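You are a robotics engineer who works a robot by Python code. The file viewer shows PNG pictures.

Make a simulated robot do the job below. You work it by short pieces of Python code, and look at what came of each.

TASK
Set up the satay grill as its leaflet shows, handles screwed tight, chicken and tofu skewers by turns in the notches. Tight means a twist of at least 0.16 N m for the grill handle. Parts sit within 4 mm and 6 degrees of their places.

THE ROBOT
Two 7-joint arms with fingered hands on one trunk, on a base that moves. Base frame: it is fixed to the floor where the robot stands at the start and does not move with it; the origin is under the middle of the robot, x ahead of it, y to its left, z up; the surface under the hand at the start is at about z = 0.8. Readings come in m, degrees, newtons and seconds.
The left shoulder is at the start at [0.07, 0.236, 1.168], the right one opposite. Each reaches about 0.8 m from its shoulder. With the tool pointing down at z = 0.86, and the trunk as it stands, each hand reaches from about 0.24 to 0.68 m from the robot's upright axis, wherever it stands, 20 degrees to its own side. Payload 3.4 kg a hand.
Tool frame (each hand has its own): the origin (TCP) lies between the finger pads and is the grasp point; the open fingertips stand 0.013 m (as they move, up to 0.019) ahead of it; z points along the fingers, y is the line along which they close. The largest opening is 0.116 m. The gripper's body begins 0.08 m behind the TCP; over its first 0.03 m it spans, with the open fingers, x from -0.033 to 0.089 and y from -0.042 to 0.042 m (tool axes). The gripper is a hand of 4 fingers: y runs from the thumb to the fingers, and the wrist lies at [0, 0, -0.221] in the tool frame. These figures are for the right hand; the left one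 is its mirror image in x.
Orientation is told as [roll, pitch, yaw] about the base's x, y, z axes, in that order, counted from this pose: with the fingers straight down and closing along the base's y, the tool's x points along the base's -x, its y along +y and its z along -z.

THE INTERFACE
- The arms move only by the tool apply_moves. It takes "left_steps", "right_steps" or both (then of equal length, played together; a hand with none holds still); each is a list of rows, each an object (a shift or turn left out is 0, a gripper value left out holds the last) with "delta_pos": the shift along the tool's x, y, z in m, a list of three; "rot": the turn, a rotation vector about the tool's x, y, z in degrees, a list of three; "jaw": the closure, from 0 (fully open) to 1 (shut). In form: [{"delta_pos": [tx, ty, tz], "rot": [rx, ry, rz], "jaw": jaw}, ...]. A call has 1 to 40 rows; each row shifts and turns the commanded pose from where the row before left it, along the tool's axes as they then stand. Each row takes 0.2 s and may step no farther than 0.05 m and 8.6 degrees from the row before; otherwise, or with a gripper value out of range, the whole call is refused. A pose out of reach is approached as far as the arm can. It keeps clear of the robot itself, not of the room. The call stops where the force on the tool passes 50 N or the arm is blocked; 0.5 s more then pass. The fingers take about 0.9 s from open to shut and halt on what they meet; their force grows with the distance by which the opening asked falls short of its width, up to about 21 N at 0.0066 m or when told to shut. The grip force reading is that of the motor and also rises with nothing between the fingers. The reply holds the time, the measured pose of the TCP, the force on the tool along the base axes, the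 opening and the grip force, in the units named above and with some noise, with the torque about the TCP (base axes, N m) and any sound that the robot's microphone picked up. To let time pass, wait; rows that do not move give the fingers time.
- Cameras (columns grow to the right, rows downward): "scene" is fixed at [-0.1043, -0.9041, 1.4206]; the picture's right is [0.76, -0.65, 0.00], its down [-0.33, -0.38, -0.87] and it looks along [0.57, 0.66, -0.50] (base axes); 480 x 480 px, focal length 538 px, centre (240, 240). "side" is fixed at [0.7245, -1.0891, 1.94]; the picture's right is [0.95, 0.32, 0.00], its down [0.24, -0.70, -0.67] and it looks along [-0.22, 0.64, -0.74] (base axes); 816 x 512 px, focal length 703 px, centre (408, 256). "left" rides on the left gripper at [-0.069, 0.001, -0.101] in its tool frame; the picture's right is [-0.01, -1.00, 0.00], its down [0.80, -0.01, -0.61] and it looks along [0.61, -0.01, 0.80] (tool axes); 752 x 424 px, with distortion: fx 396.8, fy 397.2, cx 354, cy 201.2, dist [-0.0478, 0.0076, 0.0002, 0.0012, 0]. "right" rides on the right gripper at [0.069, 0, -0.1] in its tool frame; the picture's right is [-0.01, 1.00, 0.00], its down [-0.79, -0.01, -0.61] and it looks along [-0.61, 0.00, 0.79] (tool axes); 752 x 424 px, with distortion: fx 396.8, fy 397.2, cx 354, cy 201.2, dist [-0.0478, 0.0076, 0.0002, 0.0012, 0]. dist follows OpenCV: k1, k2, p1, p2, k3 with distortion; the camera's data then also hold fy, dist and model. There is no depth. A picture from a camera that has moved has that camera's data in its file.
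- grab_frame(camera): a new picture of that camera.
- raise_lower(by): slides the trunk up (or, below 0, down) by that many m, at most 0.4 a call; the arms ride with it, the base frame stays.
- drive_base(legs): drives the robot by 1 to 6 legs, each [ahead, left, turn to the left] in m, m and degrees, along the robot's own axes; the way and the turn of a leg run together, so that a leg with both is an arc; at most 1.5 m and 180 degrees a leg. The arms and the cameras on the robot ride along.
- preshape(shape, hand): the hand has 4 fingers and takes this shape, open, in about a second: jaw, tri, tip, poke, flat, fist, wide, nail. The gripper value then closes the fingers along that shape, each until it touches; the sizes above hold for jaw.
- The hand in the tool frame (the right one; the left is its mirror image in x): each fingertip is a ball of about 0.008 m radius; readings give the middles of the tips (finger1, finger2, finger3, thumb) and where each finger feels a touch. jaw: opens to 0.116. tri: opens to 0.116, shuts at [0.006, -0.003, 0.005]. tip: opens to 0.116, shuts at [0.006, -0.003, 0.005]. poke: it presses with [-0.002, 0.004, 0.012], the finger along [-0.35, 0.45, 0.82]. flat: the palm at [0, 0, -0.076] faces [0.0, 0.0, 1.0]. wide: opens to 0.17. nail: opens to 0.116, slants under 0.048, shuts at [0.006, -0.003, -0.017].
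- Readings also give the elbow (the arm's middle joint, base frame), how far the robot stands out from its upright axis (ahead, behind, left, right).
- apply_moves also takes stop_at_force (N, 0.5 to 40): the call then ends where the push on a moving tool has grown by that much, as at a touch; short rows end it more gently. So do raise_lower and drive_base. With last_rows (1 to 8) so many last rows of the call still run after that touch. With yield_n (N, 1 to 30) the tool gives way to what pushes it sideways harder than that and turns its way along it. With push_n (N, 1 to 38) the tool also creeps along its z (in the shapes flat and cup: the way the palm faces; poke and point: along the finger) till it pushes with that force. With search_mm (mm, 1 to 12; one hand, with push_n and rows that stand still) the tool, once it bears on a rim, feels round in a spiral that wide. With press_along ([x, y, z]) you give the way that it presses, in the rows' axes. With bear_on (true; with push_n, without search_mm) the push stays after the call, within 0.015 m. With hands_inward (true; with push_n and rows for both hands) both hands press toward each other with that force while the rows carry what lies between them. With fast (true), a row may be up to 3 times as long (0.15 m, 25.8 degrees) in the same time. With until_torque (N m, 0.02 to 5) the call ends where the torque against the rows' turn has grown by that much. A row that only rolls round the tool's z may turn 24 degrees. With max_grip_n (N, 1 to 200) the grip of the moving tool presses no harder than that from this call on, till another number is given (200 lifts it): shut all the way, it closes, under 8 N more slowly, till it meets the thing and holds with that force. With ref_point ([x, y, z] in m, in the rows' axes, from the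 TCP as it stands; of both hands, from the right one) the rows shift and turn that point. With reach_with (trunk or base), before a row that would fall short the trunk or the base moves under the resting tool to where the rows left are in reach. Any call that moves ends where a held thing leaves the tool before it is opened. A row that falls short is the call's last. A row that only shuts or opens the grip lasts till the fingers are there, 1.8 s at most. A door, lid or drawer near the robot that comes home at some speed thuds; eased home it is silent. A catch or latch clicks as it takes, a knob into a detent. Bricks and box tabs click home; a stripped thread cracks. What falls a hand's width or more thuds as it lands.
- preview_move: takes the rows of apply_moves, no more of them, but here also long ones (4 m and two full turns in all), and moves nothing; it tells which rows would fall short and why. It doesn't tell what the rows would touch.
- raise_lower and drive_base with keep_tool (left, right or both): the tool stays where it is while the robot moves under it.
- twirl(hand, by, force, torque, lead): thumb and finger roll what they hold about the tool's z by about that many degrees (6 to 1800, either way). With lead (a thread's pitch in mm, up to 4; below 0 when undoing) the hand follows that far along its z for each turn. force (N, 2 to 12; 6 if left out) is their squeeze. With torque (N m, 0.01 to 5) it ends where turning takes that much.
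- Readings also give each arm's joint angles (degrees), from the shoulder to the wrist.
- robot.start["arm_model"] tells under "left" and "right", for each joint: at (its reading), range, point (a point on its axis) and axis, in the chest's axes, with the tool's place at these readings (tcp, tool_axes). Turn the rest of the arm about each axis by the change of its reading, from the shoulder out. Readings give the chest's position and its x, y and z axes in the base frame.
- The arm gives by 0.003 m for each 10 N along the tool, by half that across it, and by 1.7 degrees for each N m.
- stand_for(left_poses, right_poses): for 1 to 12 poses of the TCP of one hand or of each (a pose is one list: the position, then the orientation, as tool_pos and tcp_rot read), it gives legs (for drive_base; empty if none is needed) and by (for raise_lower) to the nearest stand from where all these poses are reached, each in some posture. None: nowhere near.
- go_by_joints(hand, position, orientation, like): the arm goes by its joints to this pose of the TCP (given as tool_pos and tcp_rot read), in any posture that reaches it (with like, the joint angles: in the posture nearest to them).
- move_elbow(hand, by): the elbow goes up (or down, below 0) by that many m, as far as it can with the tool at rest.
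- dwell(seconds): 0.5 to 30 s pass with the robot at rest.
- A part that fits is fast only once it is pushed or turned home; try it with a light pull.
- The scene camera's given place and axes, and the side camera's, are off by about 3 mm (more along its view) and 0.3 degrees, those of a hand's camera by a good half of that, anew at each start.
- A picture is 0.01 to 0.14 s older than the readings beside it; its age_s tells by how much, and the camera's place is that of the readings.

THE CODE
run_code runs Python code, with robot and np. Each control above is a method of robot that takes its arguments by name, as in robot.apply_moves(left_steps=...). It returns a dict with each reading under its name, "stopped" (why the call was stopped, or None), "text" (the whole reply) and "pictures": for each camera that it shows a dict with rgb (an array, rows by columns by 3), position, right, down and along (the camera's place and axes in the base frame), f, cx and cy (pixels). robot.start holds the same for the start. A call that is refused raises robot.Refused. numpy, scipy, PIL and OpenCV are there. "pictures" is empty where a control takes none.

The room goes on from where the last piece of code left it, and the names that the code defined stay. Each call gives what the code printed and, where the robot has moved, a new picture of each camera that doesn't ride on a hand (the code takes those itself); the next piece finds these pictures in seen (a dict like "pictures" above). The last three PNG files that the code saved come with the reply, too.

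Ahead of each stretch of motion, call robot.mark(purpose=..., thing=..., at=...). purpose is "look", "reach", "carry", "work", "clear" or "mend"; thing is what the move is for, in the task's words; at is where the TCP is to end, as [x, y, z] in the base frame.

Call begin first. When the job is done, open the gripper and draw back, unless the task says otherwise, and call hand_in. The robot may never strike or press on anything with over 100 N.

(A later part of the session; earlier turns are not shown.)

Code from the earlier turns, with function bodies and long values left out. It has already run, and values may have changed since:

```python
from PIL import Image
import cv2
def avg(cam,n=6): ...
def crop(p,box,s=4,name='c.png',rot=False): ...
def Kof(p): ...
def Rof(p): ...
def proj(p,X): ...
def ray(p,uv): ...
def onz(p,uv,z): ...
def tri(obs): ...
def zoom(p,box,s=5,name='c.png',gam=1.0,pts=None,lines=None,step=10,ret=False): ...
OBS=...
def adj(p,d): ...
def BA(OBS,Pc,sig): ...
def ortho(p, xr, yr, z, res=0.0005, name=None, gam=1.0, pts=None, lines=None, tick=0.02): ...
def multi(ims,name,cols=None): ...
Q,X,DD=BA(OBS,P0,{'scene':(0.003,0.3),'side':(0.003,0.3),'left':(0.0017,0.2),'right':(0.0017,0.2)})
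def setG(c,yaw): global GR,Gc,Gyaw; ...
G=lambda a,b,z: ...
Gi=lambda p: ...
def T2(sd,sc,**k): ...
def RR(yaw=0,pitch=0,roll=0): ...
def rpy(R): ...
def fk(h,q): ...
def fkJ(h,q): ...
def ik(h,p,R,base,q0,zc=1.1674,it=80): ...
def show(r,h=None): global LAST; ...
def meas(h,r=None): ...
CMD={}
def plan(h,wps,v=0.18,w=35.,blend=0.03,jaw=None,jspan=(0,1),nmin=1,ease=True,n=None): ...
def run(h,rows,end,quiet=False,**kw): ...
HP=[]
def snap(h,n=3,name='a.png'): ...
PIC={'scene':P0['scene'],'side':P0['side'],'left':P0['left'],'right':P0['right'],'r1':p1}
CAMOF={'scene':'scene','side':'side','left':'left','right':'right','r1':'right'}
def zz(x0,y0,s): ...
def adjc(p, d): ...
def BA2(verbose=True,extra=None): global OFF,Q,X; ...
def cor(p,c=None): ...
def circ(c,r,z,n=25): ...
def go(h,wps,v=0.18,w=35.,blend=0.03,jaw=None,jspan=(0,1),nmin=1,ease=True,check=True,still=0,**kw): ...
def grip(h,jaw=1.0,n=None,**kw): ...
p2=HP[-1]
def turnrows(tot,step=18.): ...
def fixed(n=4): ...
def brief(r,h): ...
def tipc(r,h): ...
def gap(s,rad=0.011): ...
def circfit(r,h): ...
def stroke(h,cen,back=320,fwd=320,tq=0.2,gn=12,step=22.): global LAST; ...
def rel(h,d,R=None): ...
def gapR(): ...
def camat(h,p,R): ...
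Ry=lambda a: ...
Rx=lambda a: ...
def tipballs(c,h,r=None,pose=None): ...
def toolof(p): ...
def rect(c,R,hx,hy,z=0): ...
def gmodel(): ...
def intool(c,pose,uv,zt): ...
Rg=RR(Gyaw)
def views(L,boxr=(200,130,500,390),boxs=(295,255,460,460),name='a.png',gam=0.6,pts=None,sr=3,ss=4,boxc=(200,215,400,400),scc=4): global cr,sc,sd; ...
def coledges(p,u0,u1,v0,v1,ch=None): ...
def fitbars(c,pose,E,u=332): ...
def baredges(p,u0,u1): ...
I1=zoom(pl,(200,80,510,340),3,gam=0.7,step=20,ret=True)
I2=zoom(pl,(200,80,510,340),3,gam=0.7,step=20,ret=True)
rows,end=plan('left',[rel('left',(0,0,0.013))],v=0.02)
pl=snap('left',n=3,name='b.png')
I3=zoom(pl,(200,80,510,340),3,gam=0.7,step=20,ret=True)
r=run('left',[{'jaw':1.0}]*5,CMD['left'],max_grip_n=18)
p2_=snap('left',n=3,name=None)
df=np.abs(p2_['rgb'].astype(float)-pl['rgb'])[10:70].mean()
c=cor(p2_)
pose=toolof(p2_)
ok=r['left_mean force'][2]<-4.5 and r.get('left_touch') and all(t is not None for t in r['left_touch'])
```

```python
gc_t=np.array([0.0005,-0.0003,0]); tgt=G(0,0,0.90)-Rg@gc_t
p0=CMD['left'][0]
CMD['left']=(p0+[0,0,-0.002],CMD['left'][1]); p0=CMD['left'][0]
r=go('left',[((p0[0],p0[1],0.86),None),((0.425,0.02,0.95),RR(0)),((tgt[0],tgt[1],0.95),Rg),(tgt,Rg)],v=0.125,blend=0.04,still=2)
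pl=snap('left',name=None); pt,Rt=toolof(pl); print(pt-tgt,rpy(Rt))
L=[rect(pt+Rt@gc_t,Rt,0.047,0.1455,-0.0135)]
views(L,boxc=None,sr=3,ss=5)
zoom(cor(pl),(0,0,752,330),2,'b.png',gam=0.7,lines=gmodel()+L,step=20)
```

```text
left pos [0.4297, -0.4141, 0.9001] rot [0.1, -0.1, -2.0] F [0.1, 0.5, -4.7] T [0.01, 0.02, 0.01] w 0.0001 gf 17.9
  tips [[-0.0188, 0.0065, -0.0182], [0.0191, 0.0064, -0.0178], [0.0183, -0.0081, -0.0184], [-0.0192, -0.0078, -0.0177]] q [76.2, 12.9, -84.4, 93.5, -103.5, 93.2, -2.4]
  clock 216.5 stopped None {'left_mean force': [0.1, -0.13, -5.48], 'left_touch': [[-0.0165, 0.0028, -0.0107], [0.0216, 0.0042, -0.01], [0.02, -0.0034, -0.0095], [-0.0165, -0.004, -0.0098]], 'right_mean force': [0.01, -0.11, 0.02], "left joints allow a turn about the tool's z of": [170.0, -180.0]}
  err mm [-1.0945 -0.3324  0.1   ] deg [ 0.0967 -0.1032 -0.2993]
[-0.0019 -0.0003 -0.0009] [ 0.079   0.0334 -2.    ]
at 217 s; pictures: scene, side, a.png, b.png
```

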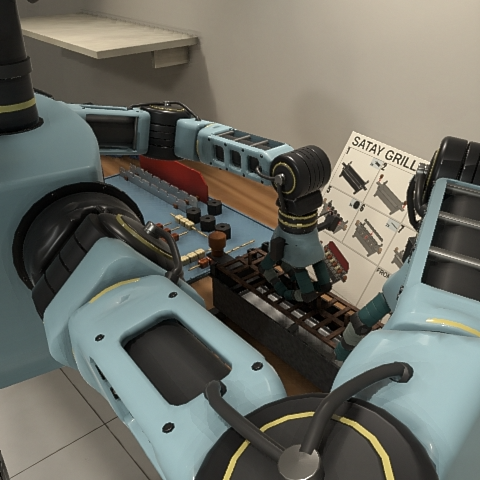

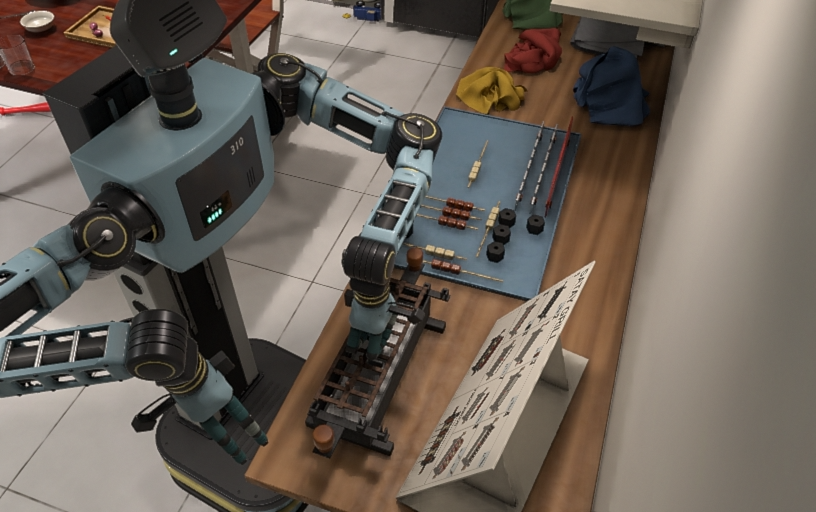

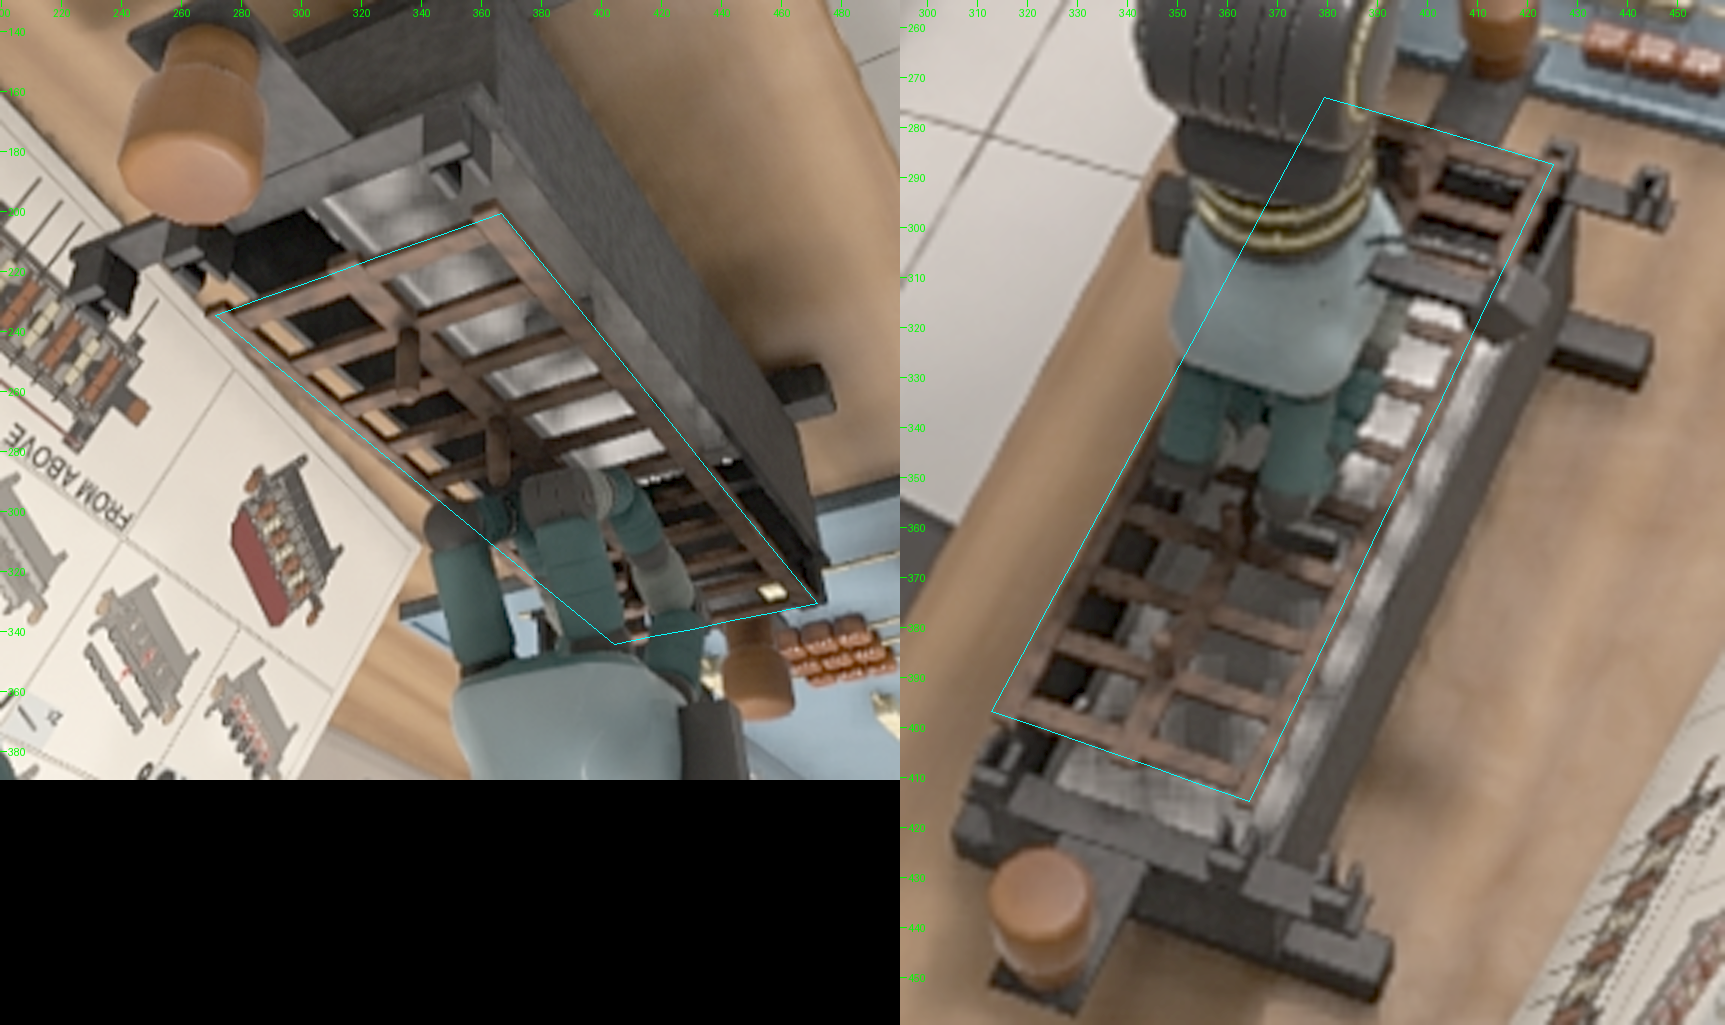

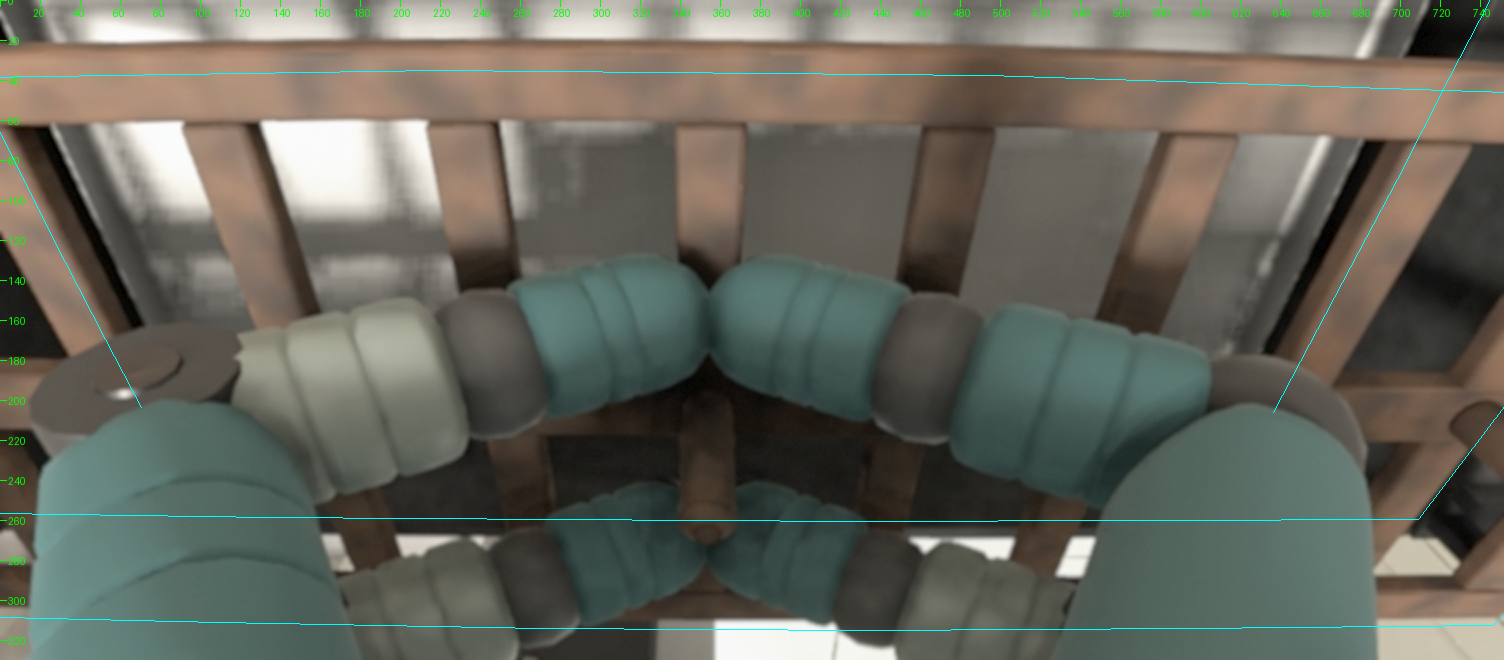

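```python
r=go('left',[rel('left',(0,0,-0.068))],v=0.025,ease=False,stop_at_force=4)
pl=snap('left',name='b.png'); pt,Rt=toolof(pl); print(pt,rpy(Rt))
L=[[G(sx*.047,sy*.1455,.852) for sx,sy in((-1,-1),(-1,1),(1,1),(1,-1),(-1,-1))]]
views(L,boxc=None,sr=3,ss=5)
```

```text
left pos [0.43, -0.4136, 0.8405] rot [0.1, 0.0, -2.0] F [0.3, 0.4, -2.9] T [0.01, 0.03, 0.02] w 0.0002 gf 17.4
  tips [[-0.0188, 0.0065, -0.0182], [0.0191, 0.0064, -0.0178], [0.0192, -0.0072, -0.0182], [-0.0192, -0.0078, -0.0177]] q [71.5, 12.4, -88.9, 90.2, -108.3, 87.1, -3.8]
  clock 219.9 stopped stopped in row 14 (left hand): the force on the tool changed by as much as was asked; the commanded pose now lies on the row's line, as far along as the tool got {'left_touch': [[-0.0161, 0.0045, -0.0109], [0.0219, 0.0036, -0.01], [0.021, -0.004, -0.0101], [-0.0167, -0.0042, -0.009]], "left joints allow a turn about the tool's z of": [170.0, -200.0], 'stopped in row 14 (left hand)': "the force on the tool changed by as much as was asked; the commanded pose now lies on the row's line, as far along as the tool got"}
  text: ["left joints allow a turn about the tool's z of: [170.0, -200.0]", "stopped in row 14 (left hand): the force on the tool changed by as much as was asked; the commanded pose now lies on the row's line, as far along as the tool got"]
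[ 0.4293 -0.4135  0.8402] [ 0.0885  0.064  -2.035 ]
at 220 s; pictures: scene, side, b.png, a.png
```

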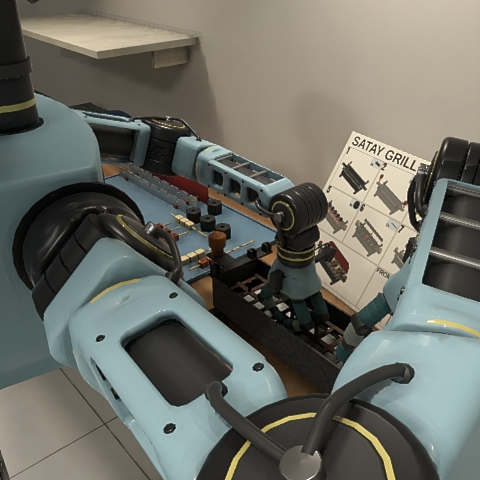

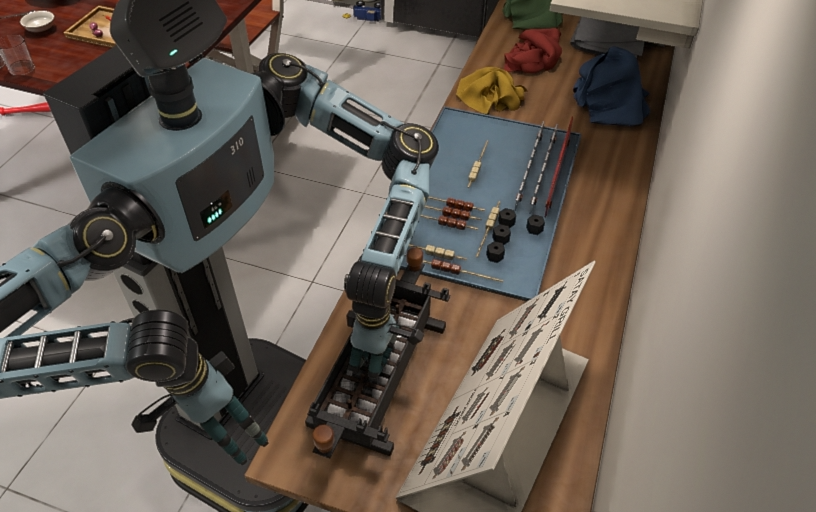

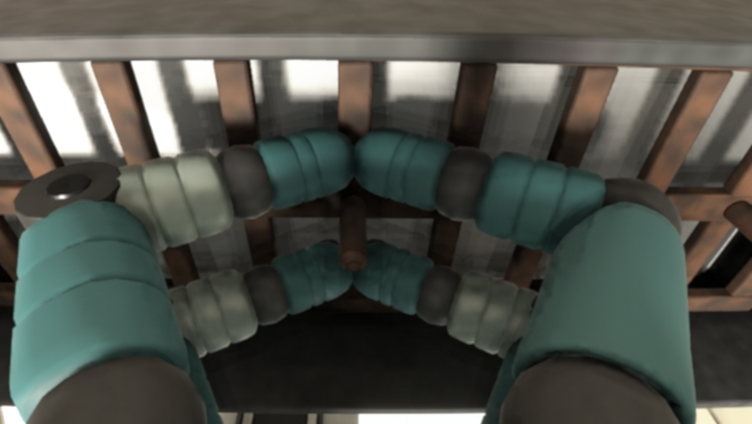

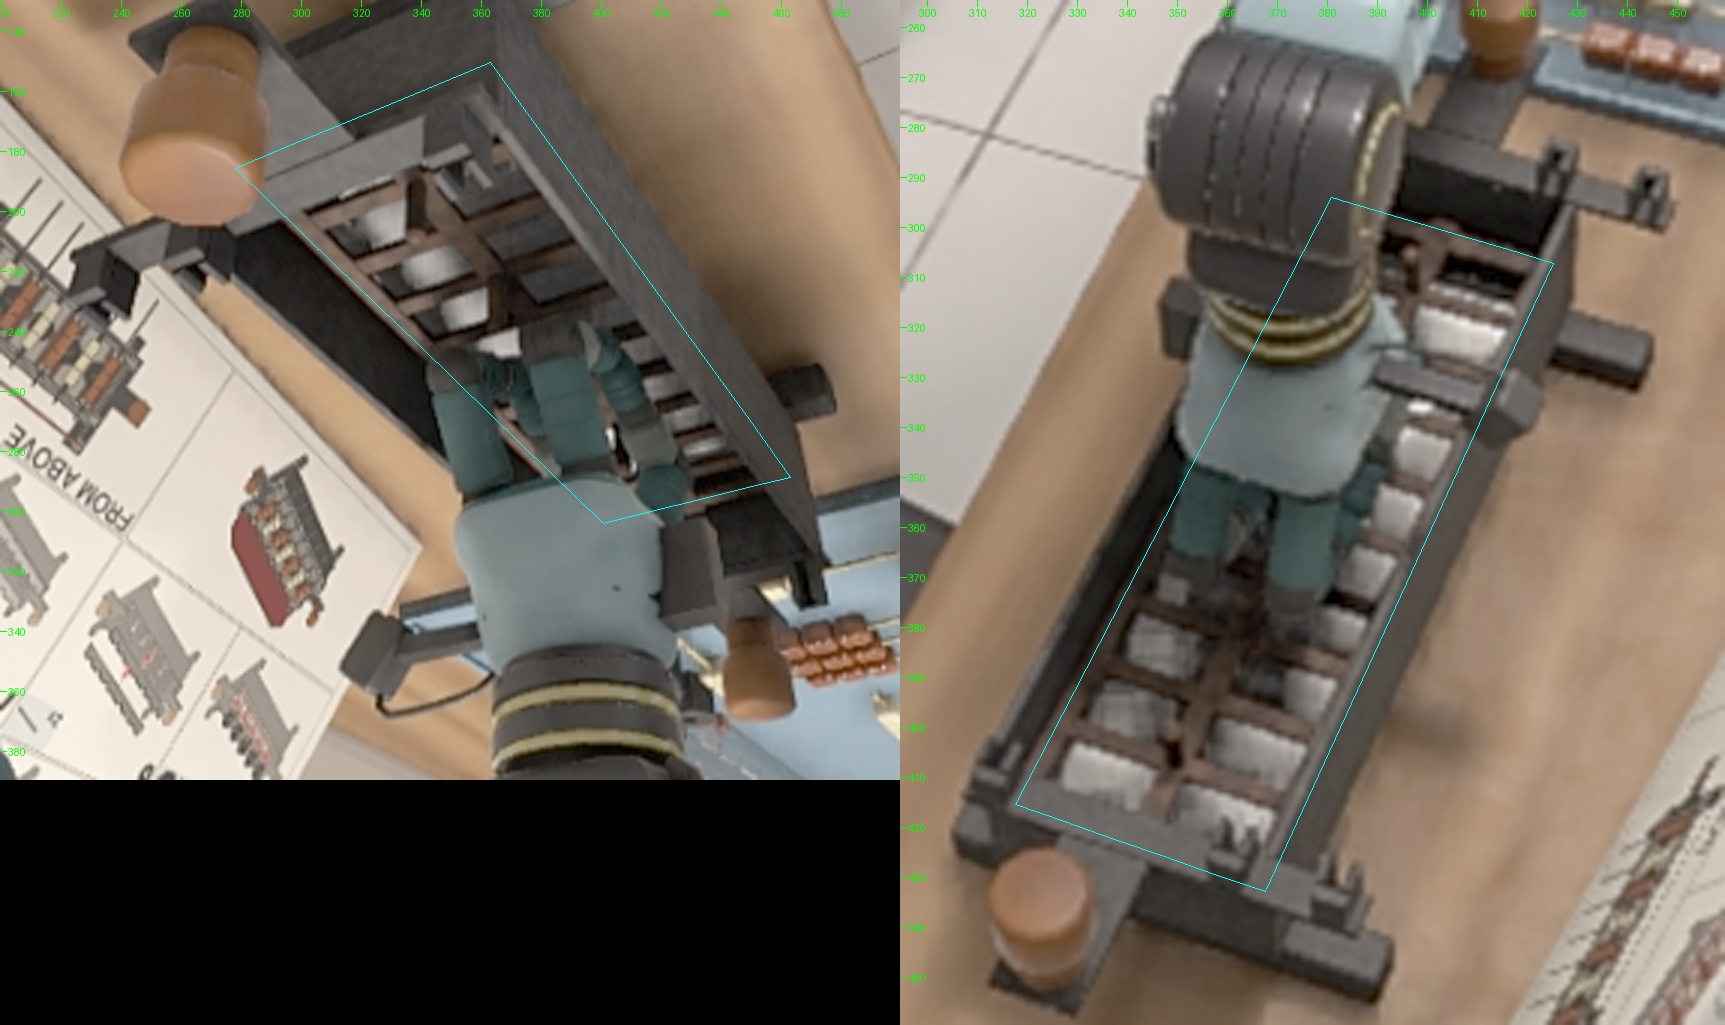

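```python
robot.mark(purpose='clear',thing='grate',at=[0.43,-0.414,0.95])
CMD['left']=toolof(pl); Rc=CMD['left'][1]
r=run('left',[{'delta_pos':[0,0,0.0008]},{'jaw':0.915}],(CMD['left'][0]+[0,0,-0.0008],Rc))
r=go('left',[rel('left',(0,0,0.105))],v=0.12,still=1)
pl=snap('left',name='b.png'); pgr=pl
# leaflet plane from its corners
A_,_=tri([(Q['scene'],(288.0,259.0)),(Q['right'],(387.3,176.3))]); print(A_,_)
B_,_=tri([(Q['scene'],(444.7,379.0)),(Q['side'],(397.5,497.5))]); print(B_,_)
C_,_=tri([(Q['scene'],(352.7,130.5)),(Q['side'],(594.8,260.5))]); print(C_,_)
eu=(B_-A_)/np.linalg.norm(B_-A_); ev=C_-A_-eu*((C_-A_)@eu); ev/=np.linalg.norm(ev)
def leaf(p,ur,vr,res=0.0002,gam=0.6):
    U,V=np.meshgrid(np.arange(ur[0],ur[1],res),np.arange(vr[1],vr[0],-res))
    uv=proj(p,A_+U.reshape(-1,1)*eu+V.reshape(-1,1)*ev).astype(np.float32)
    im=cv2.remap(p['rgb'],uv[:,0].reshape(U.shape),uv[:,1].reshape(U.shape),cv2.INTER_CUBIC)
    return Image.fromarray((255*(im/255.)**gam).astype(np.uint8))
multi([leaf(cor(p2),(0.20,0.38),(0.0,0.11)),leaf(cor(snap('right',n=6,name=None)),(0.20,0.38),(0.0,0.11)),leaf(cor(HP[4]),(0.20,0.38),(0.0,0.11)),leaf(Q['right'],(0.20,0.38),(0.0,0.11))],'a.png',2)
```

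```text
left pos [0.4284, -0.4127, 0.8395] rot [0.1, 0.0, -2.1] F [0.5, -0.4, 1.0] T [0.04, 0.02, 0.02] w 0.0099 gf 0.2
  tips [[-0.0194, 0.0115, -0.0182], [0.0198, 0.0129, -0.0182], [0.0193, -0.012, -0.0185], [-0.0192, -0.0139, -0.0186]] q [71.4, 12.4, -89.1, 90.3, -108.4, 87.0, -3.8]
  clock 221.1 stopped None {"left joints allow a turn about the tool's z of": [170.0, -200.0]}
  err mm [-0.915   0.7895  0.1236] deg [ 0.0091 -0.0644 -0.065 ]
left pos [0.4286, -0.4135, 0.9449] rot [-0.1, -0.1, -2.0] F [0.3, 0.1, -0.2] T [-0.03, 0.01, -0.02] w 0.009 gf 0.0
  tips [[-0.0192, 0.013, -0.0165], [0.019, 0.0129, -0.017], [0.0193, -0.0131, -0.0173], [-0.0188, -0.0131, -0.0173]] q [80.3, 12.7, -81.0, 94.5, -99.2, 97.4, -1.5]
  clock 223.1 stopped None {"left joints allow a turn about the tool's z of": [170.0, -180.0]}
  err mm [-0.715  -0.0105  0.5236] deg [-0.1942 -0.1573  0.0349]
[ 0.6183 -0.2214  0.8096] [array([ 0.1, -0.1]), array([ 0.1, -0.3])]
[ 0.5522 -0.6338  0.8062] [array([-0.6, -0.6]), array([-0.2,  0.7])]
[ 0.7671 -0.2447  1.0681] [array([0.2, 0.2]), array([-0. , -0.3])]
at 223 s; pictures: scene, side, b.png, a.png
```

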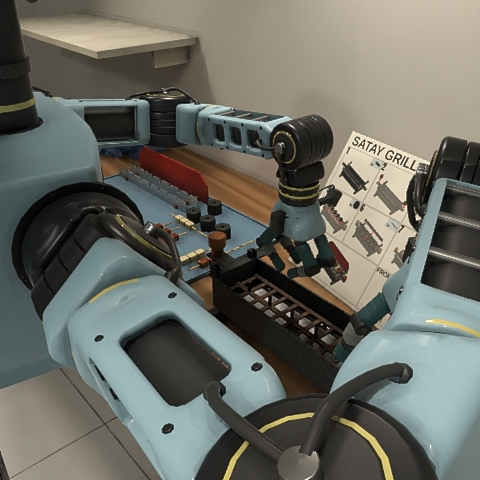

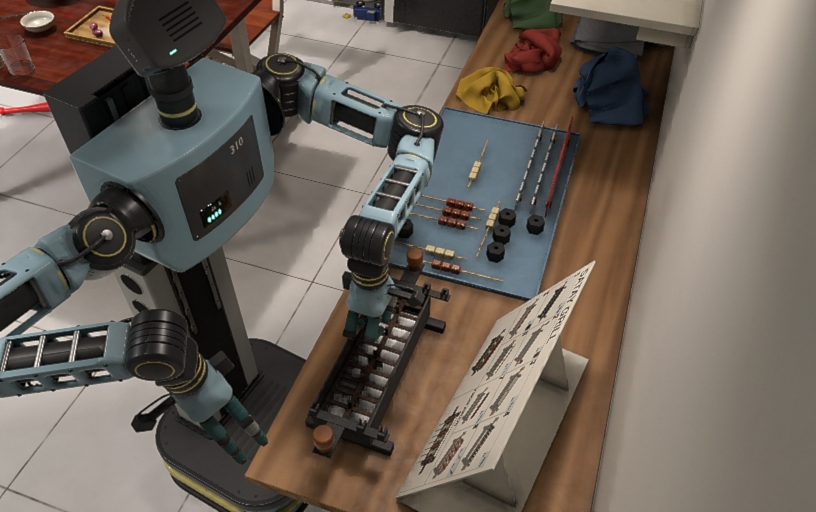

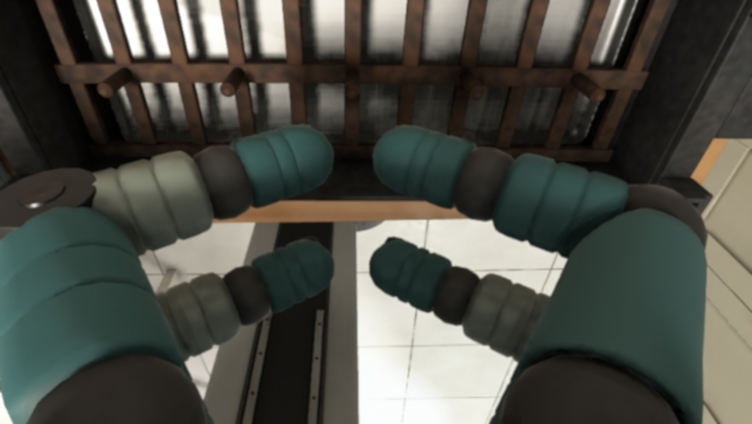

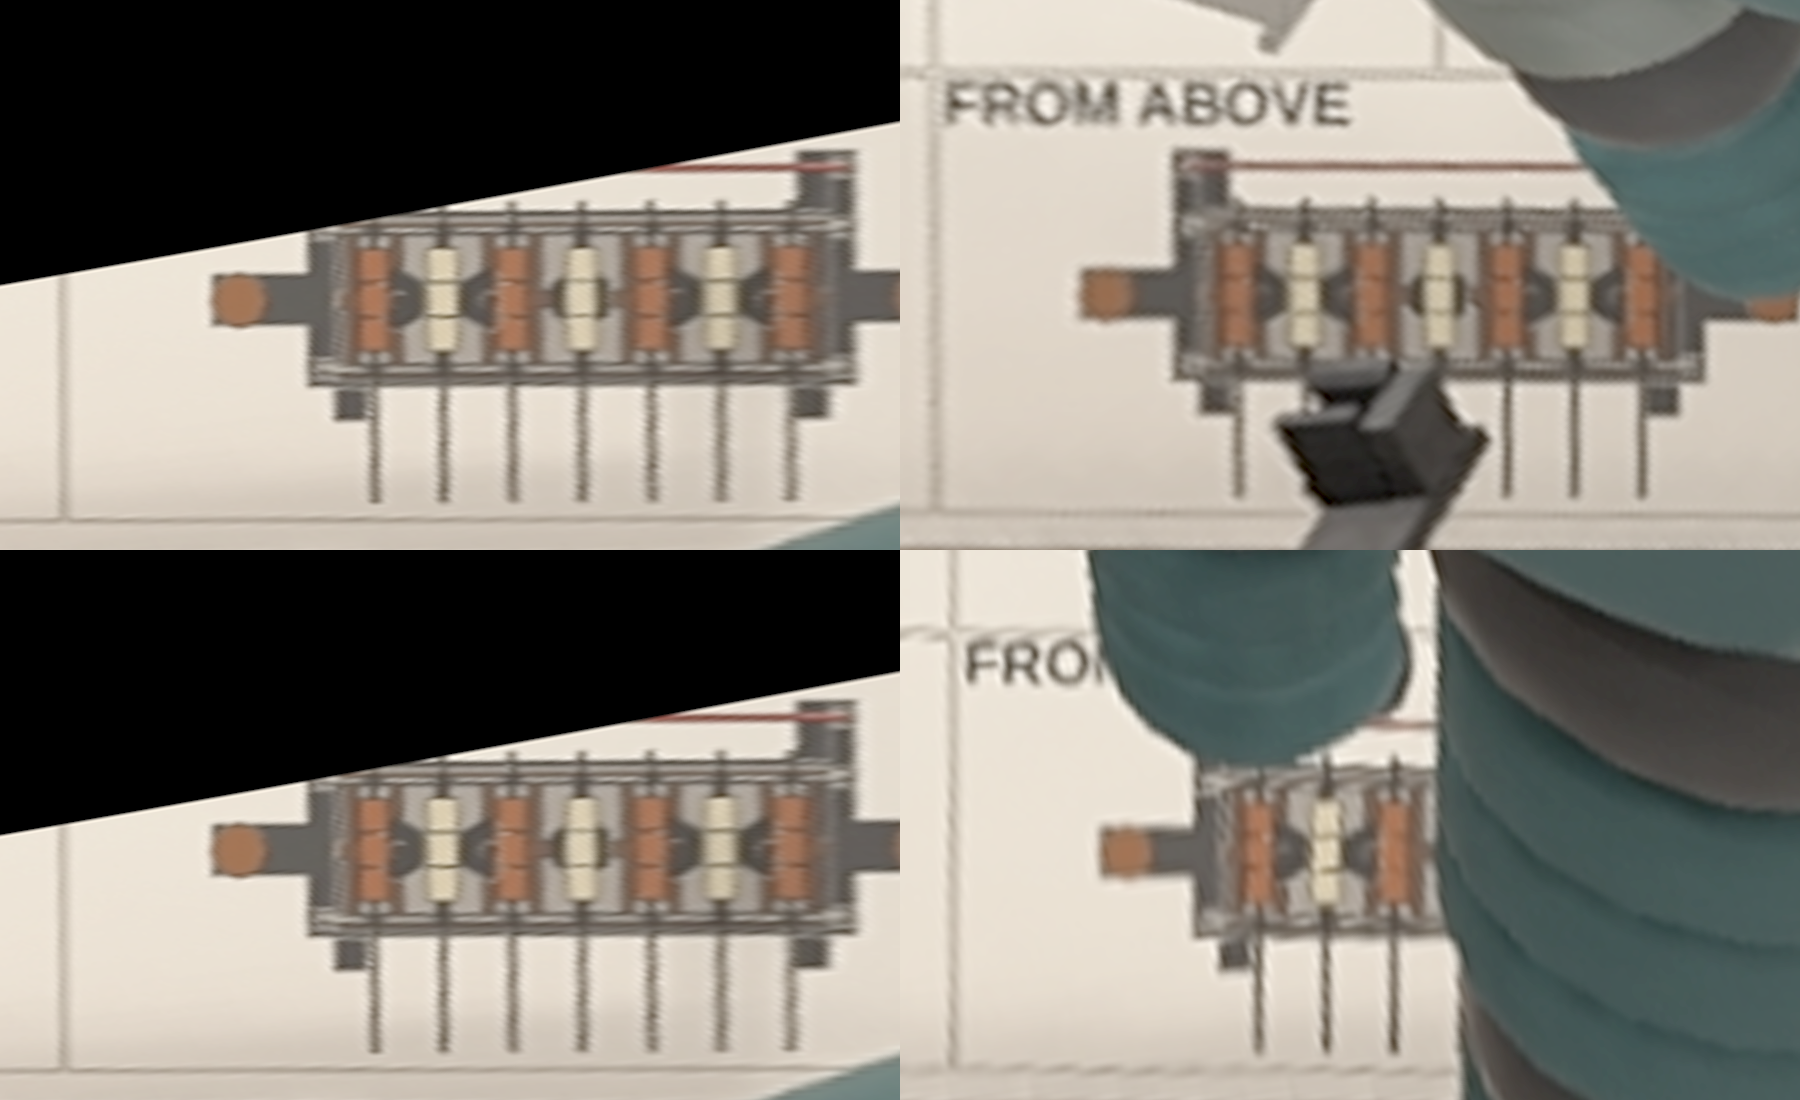

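```python
c=cor(pgr)
P_=[G(0,0.055*k,0.872) for k in range(-2,3)]
L=[[G(0,0.055*k,0.853),G(0,0.055*k,0.872)] for k in range(-2,3)]+[[G(sx*.047,sy*.146,.853) for sx,sy in((-1,-1),(-1,1),(1,1),(1,-1),(-1,-1))]]
zoom(c,(0,20,752,230),2,'b.png',gam=0.55,lines=L+gmodel(),step=20)
views(L,boxc=(210,250,350,380),sr=3,ss=4,scc=4,boxr=(260,150,480,340),boxs=(305,270,440,440))
I1=ortho(Q['r1'],(0.54,0.67),(-0.09,0.09),0.839,0.0002,None,0.5,tick=0.01); I2=ortho(Q['side'],(0.33,0.39),(-0.085,-0.02),0.839,0.0002,None,0.5,tick=0.01)
I=Image.new('RGB',(I1.width+I2.width,I1.height)); I.paste(I1,(0,0)); I.paste(I2,(I1.width,0)); I.paste(ortho(Q['scene'],(0.33,0.39),(-0.085,-0.02),0.839,0.0002,None,0.5,tick=0.01),(I1.width,I2.height)); I.save('c.png')
```

```text
at 223 s; pictures: b.png, a.png, c.png
```

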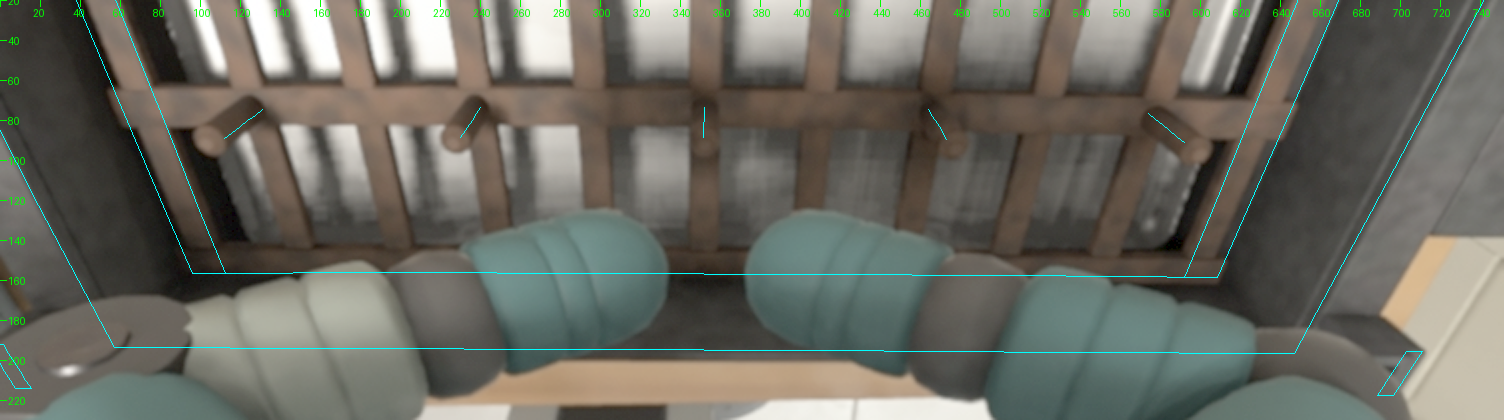

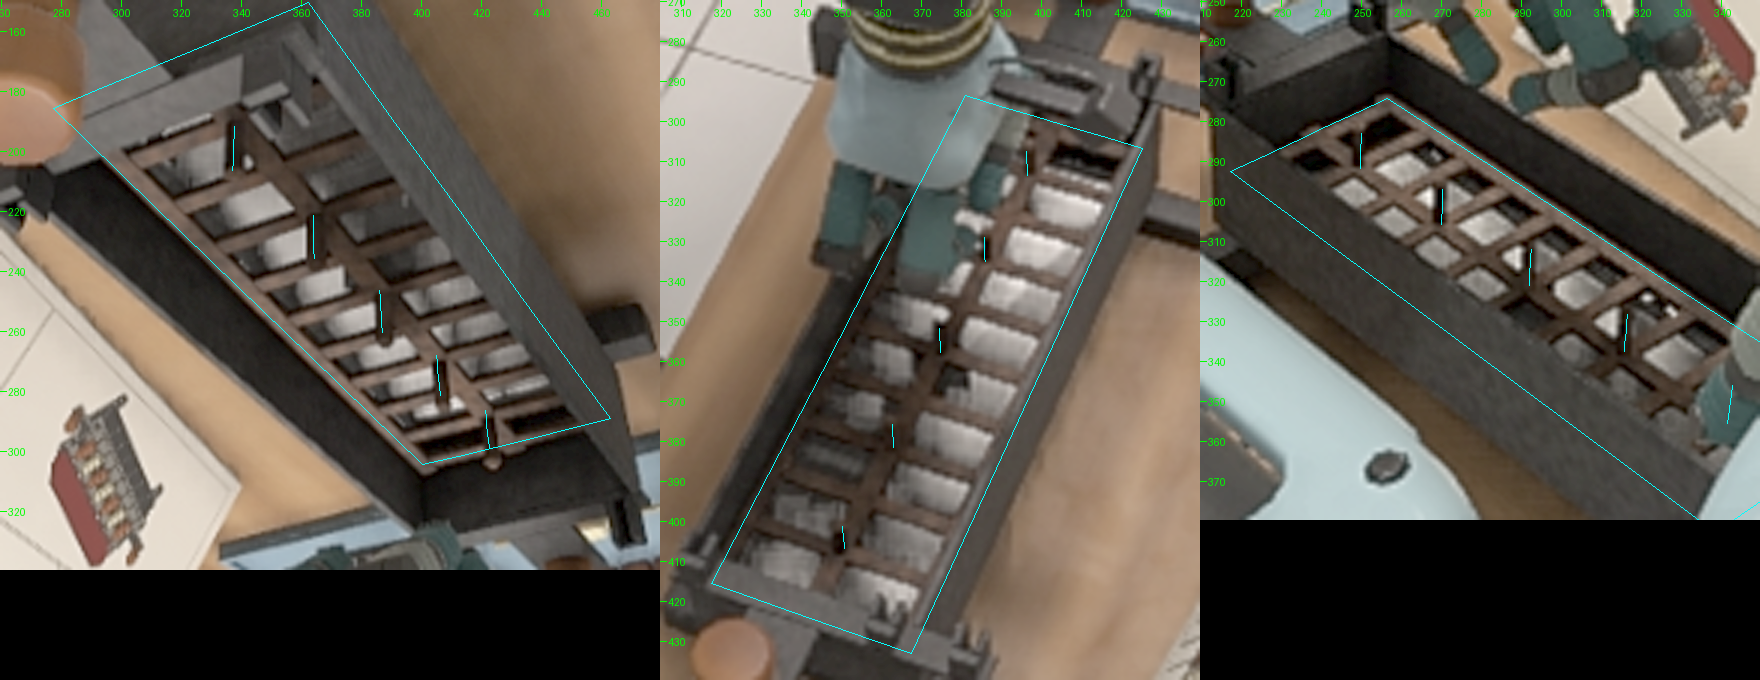

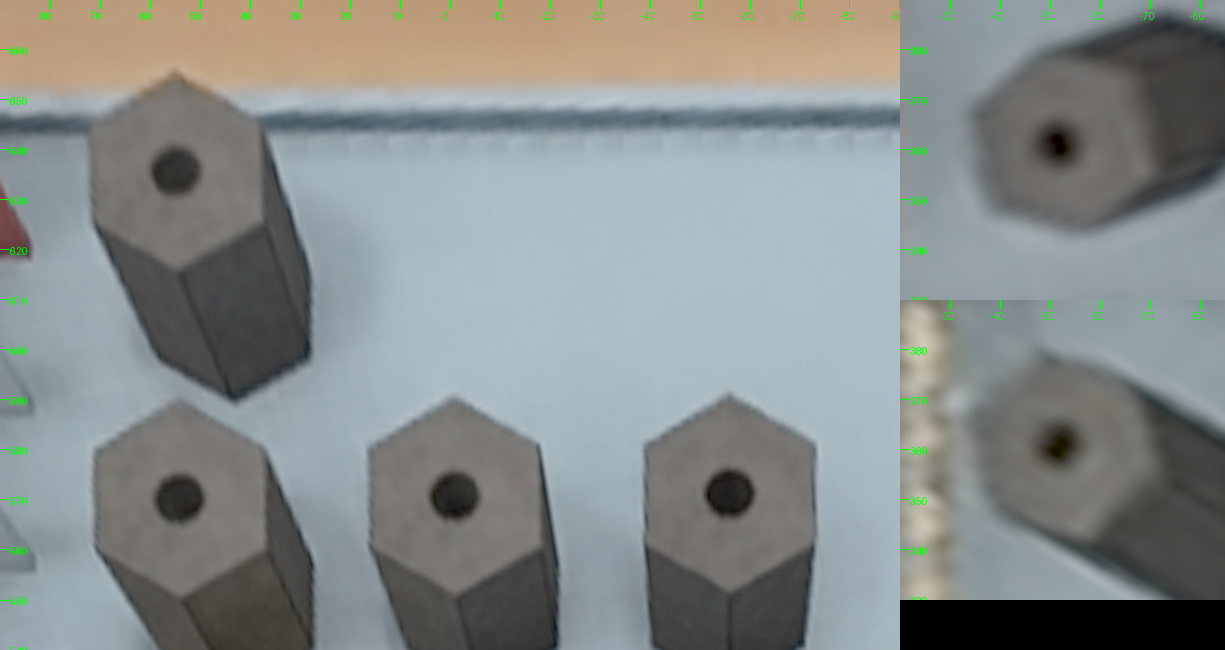

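```python
pr=snap('right',n=8,name=None); cr=cor(pr); sc,sd=fixed(8)
multi([zoom(cr,(320,175,440,315),7,gam=0.5,ret=True),zoom(sd,(335,295,415,415),8,gam=0.5,ret=True)],'a.png')
zoom(sc,(235,270,345,350),9,'b.png',gam=0.45)
zoom(pgr,(80,50,630,120),3,'c.png',gam=0.55,step=20)
```

```text
at 223 s; pictures: a.png, b.png, c.png
```

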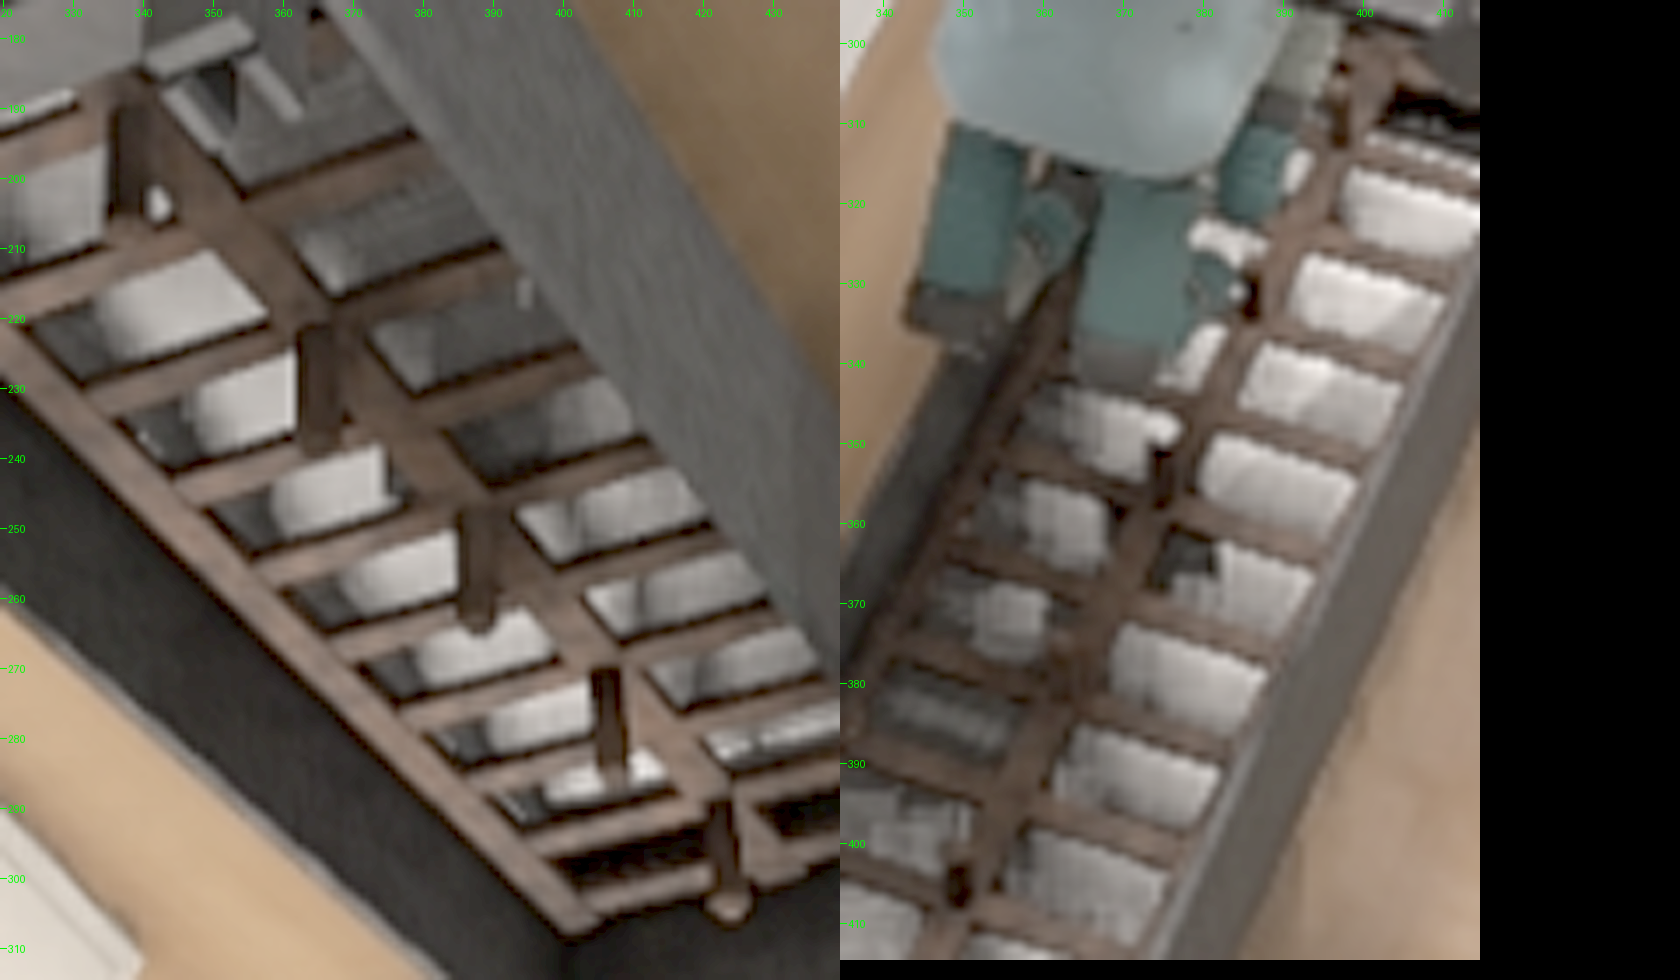

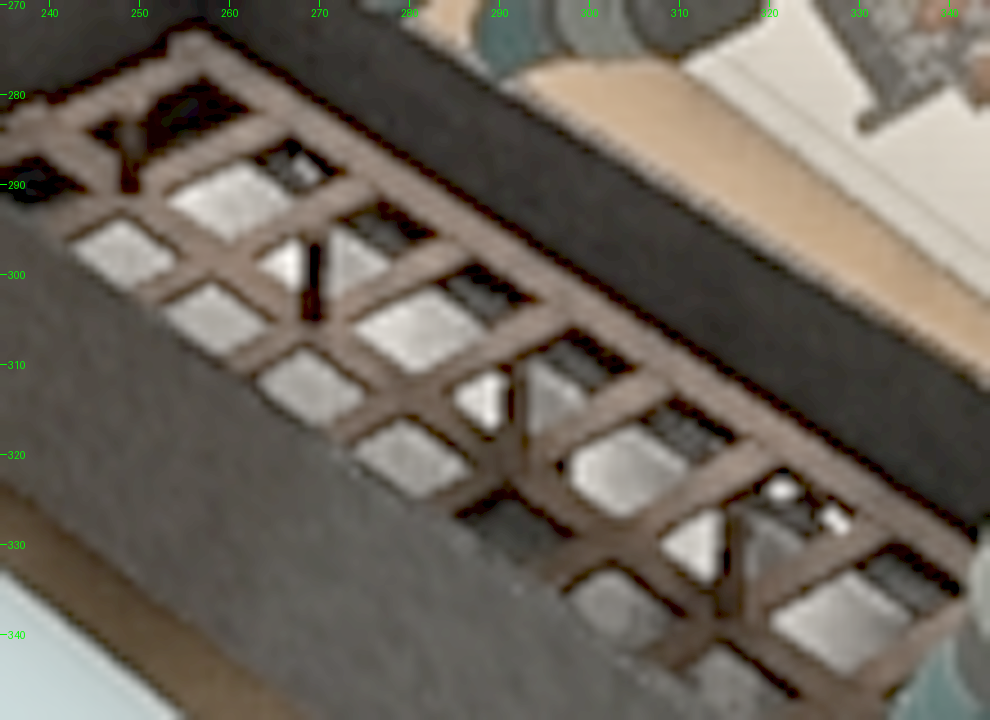

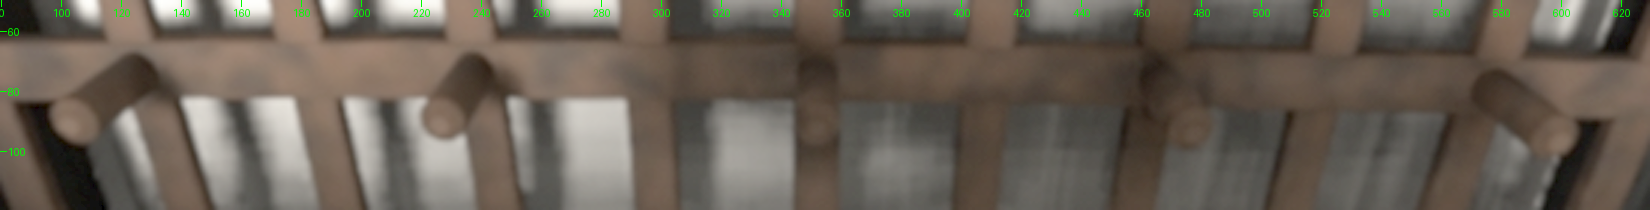

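```python
PIC['l2']=pgr; CAMOF['l2']='left'; PIC['r2']=pr; CAMOF['r2']='right'
OBS['pin2']={'l2':(103.5,91),'r2':(423.7,303.7),'scene':(249.3,281.5)}
OBS['pin1']={'l2':(227,90),'r2':(407,285),'scene':(269.6,295.3)}
OBS['pin0']={'l2':(351.5,91),'r2':(387.7,263),'scene':(292.3,310.3),'side':(374.6,350.3)}
OBS['pin-1']={'l2':(476,93),'r2':(365,237),'scene':(316.3,326.3)}
OBS['pin-2']={'l2':(597.5,95.5),'r2':(338,205.3),'side':(349.6,400.5)}
OBS['slot_nR']['r2']=(348.3,181.5)
multi([zoom(cr,(215,115,400,245),6,gam=0.5,ret=True),zoom(cr,(365,300,490,390),7,gam=0.5,ret=True)],'a.png')
```

```text
at 223 s; pictures: none, as the robot has not moved
```

```python
zoom(cr,(215,115,400,245),6,'a.png',gam=0.5); zoom(cr,(365,300,490,390),8,'b.png',gam=0.5)
```

```text
at 223 s; pictures: a.png, b.png
```

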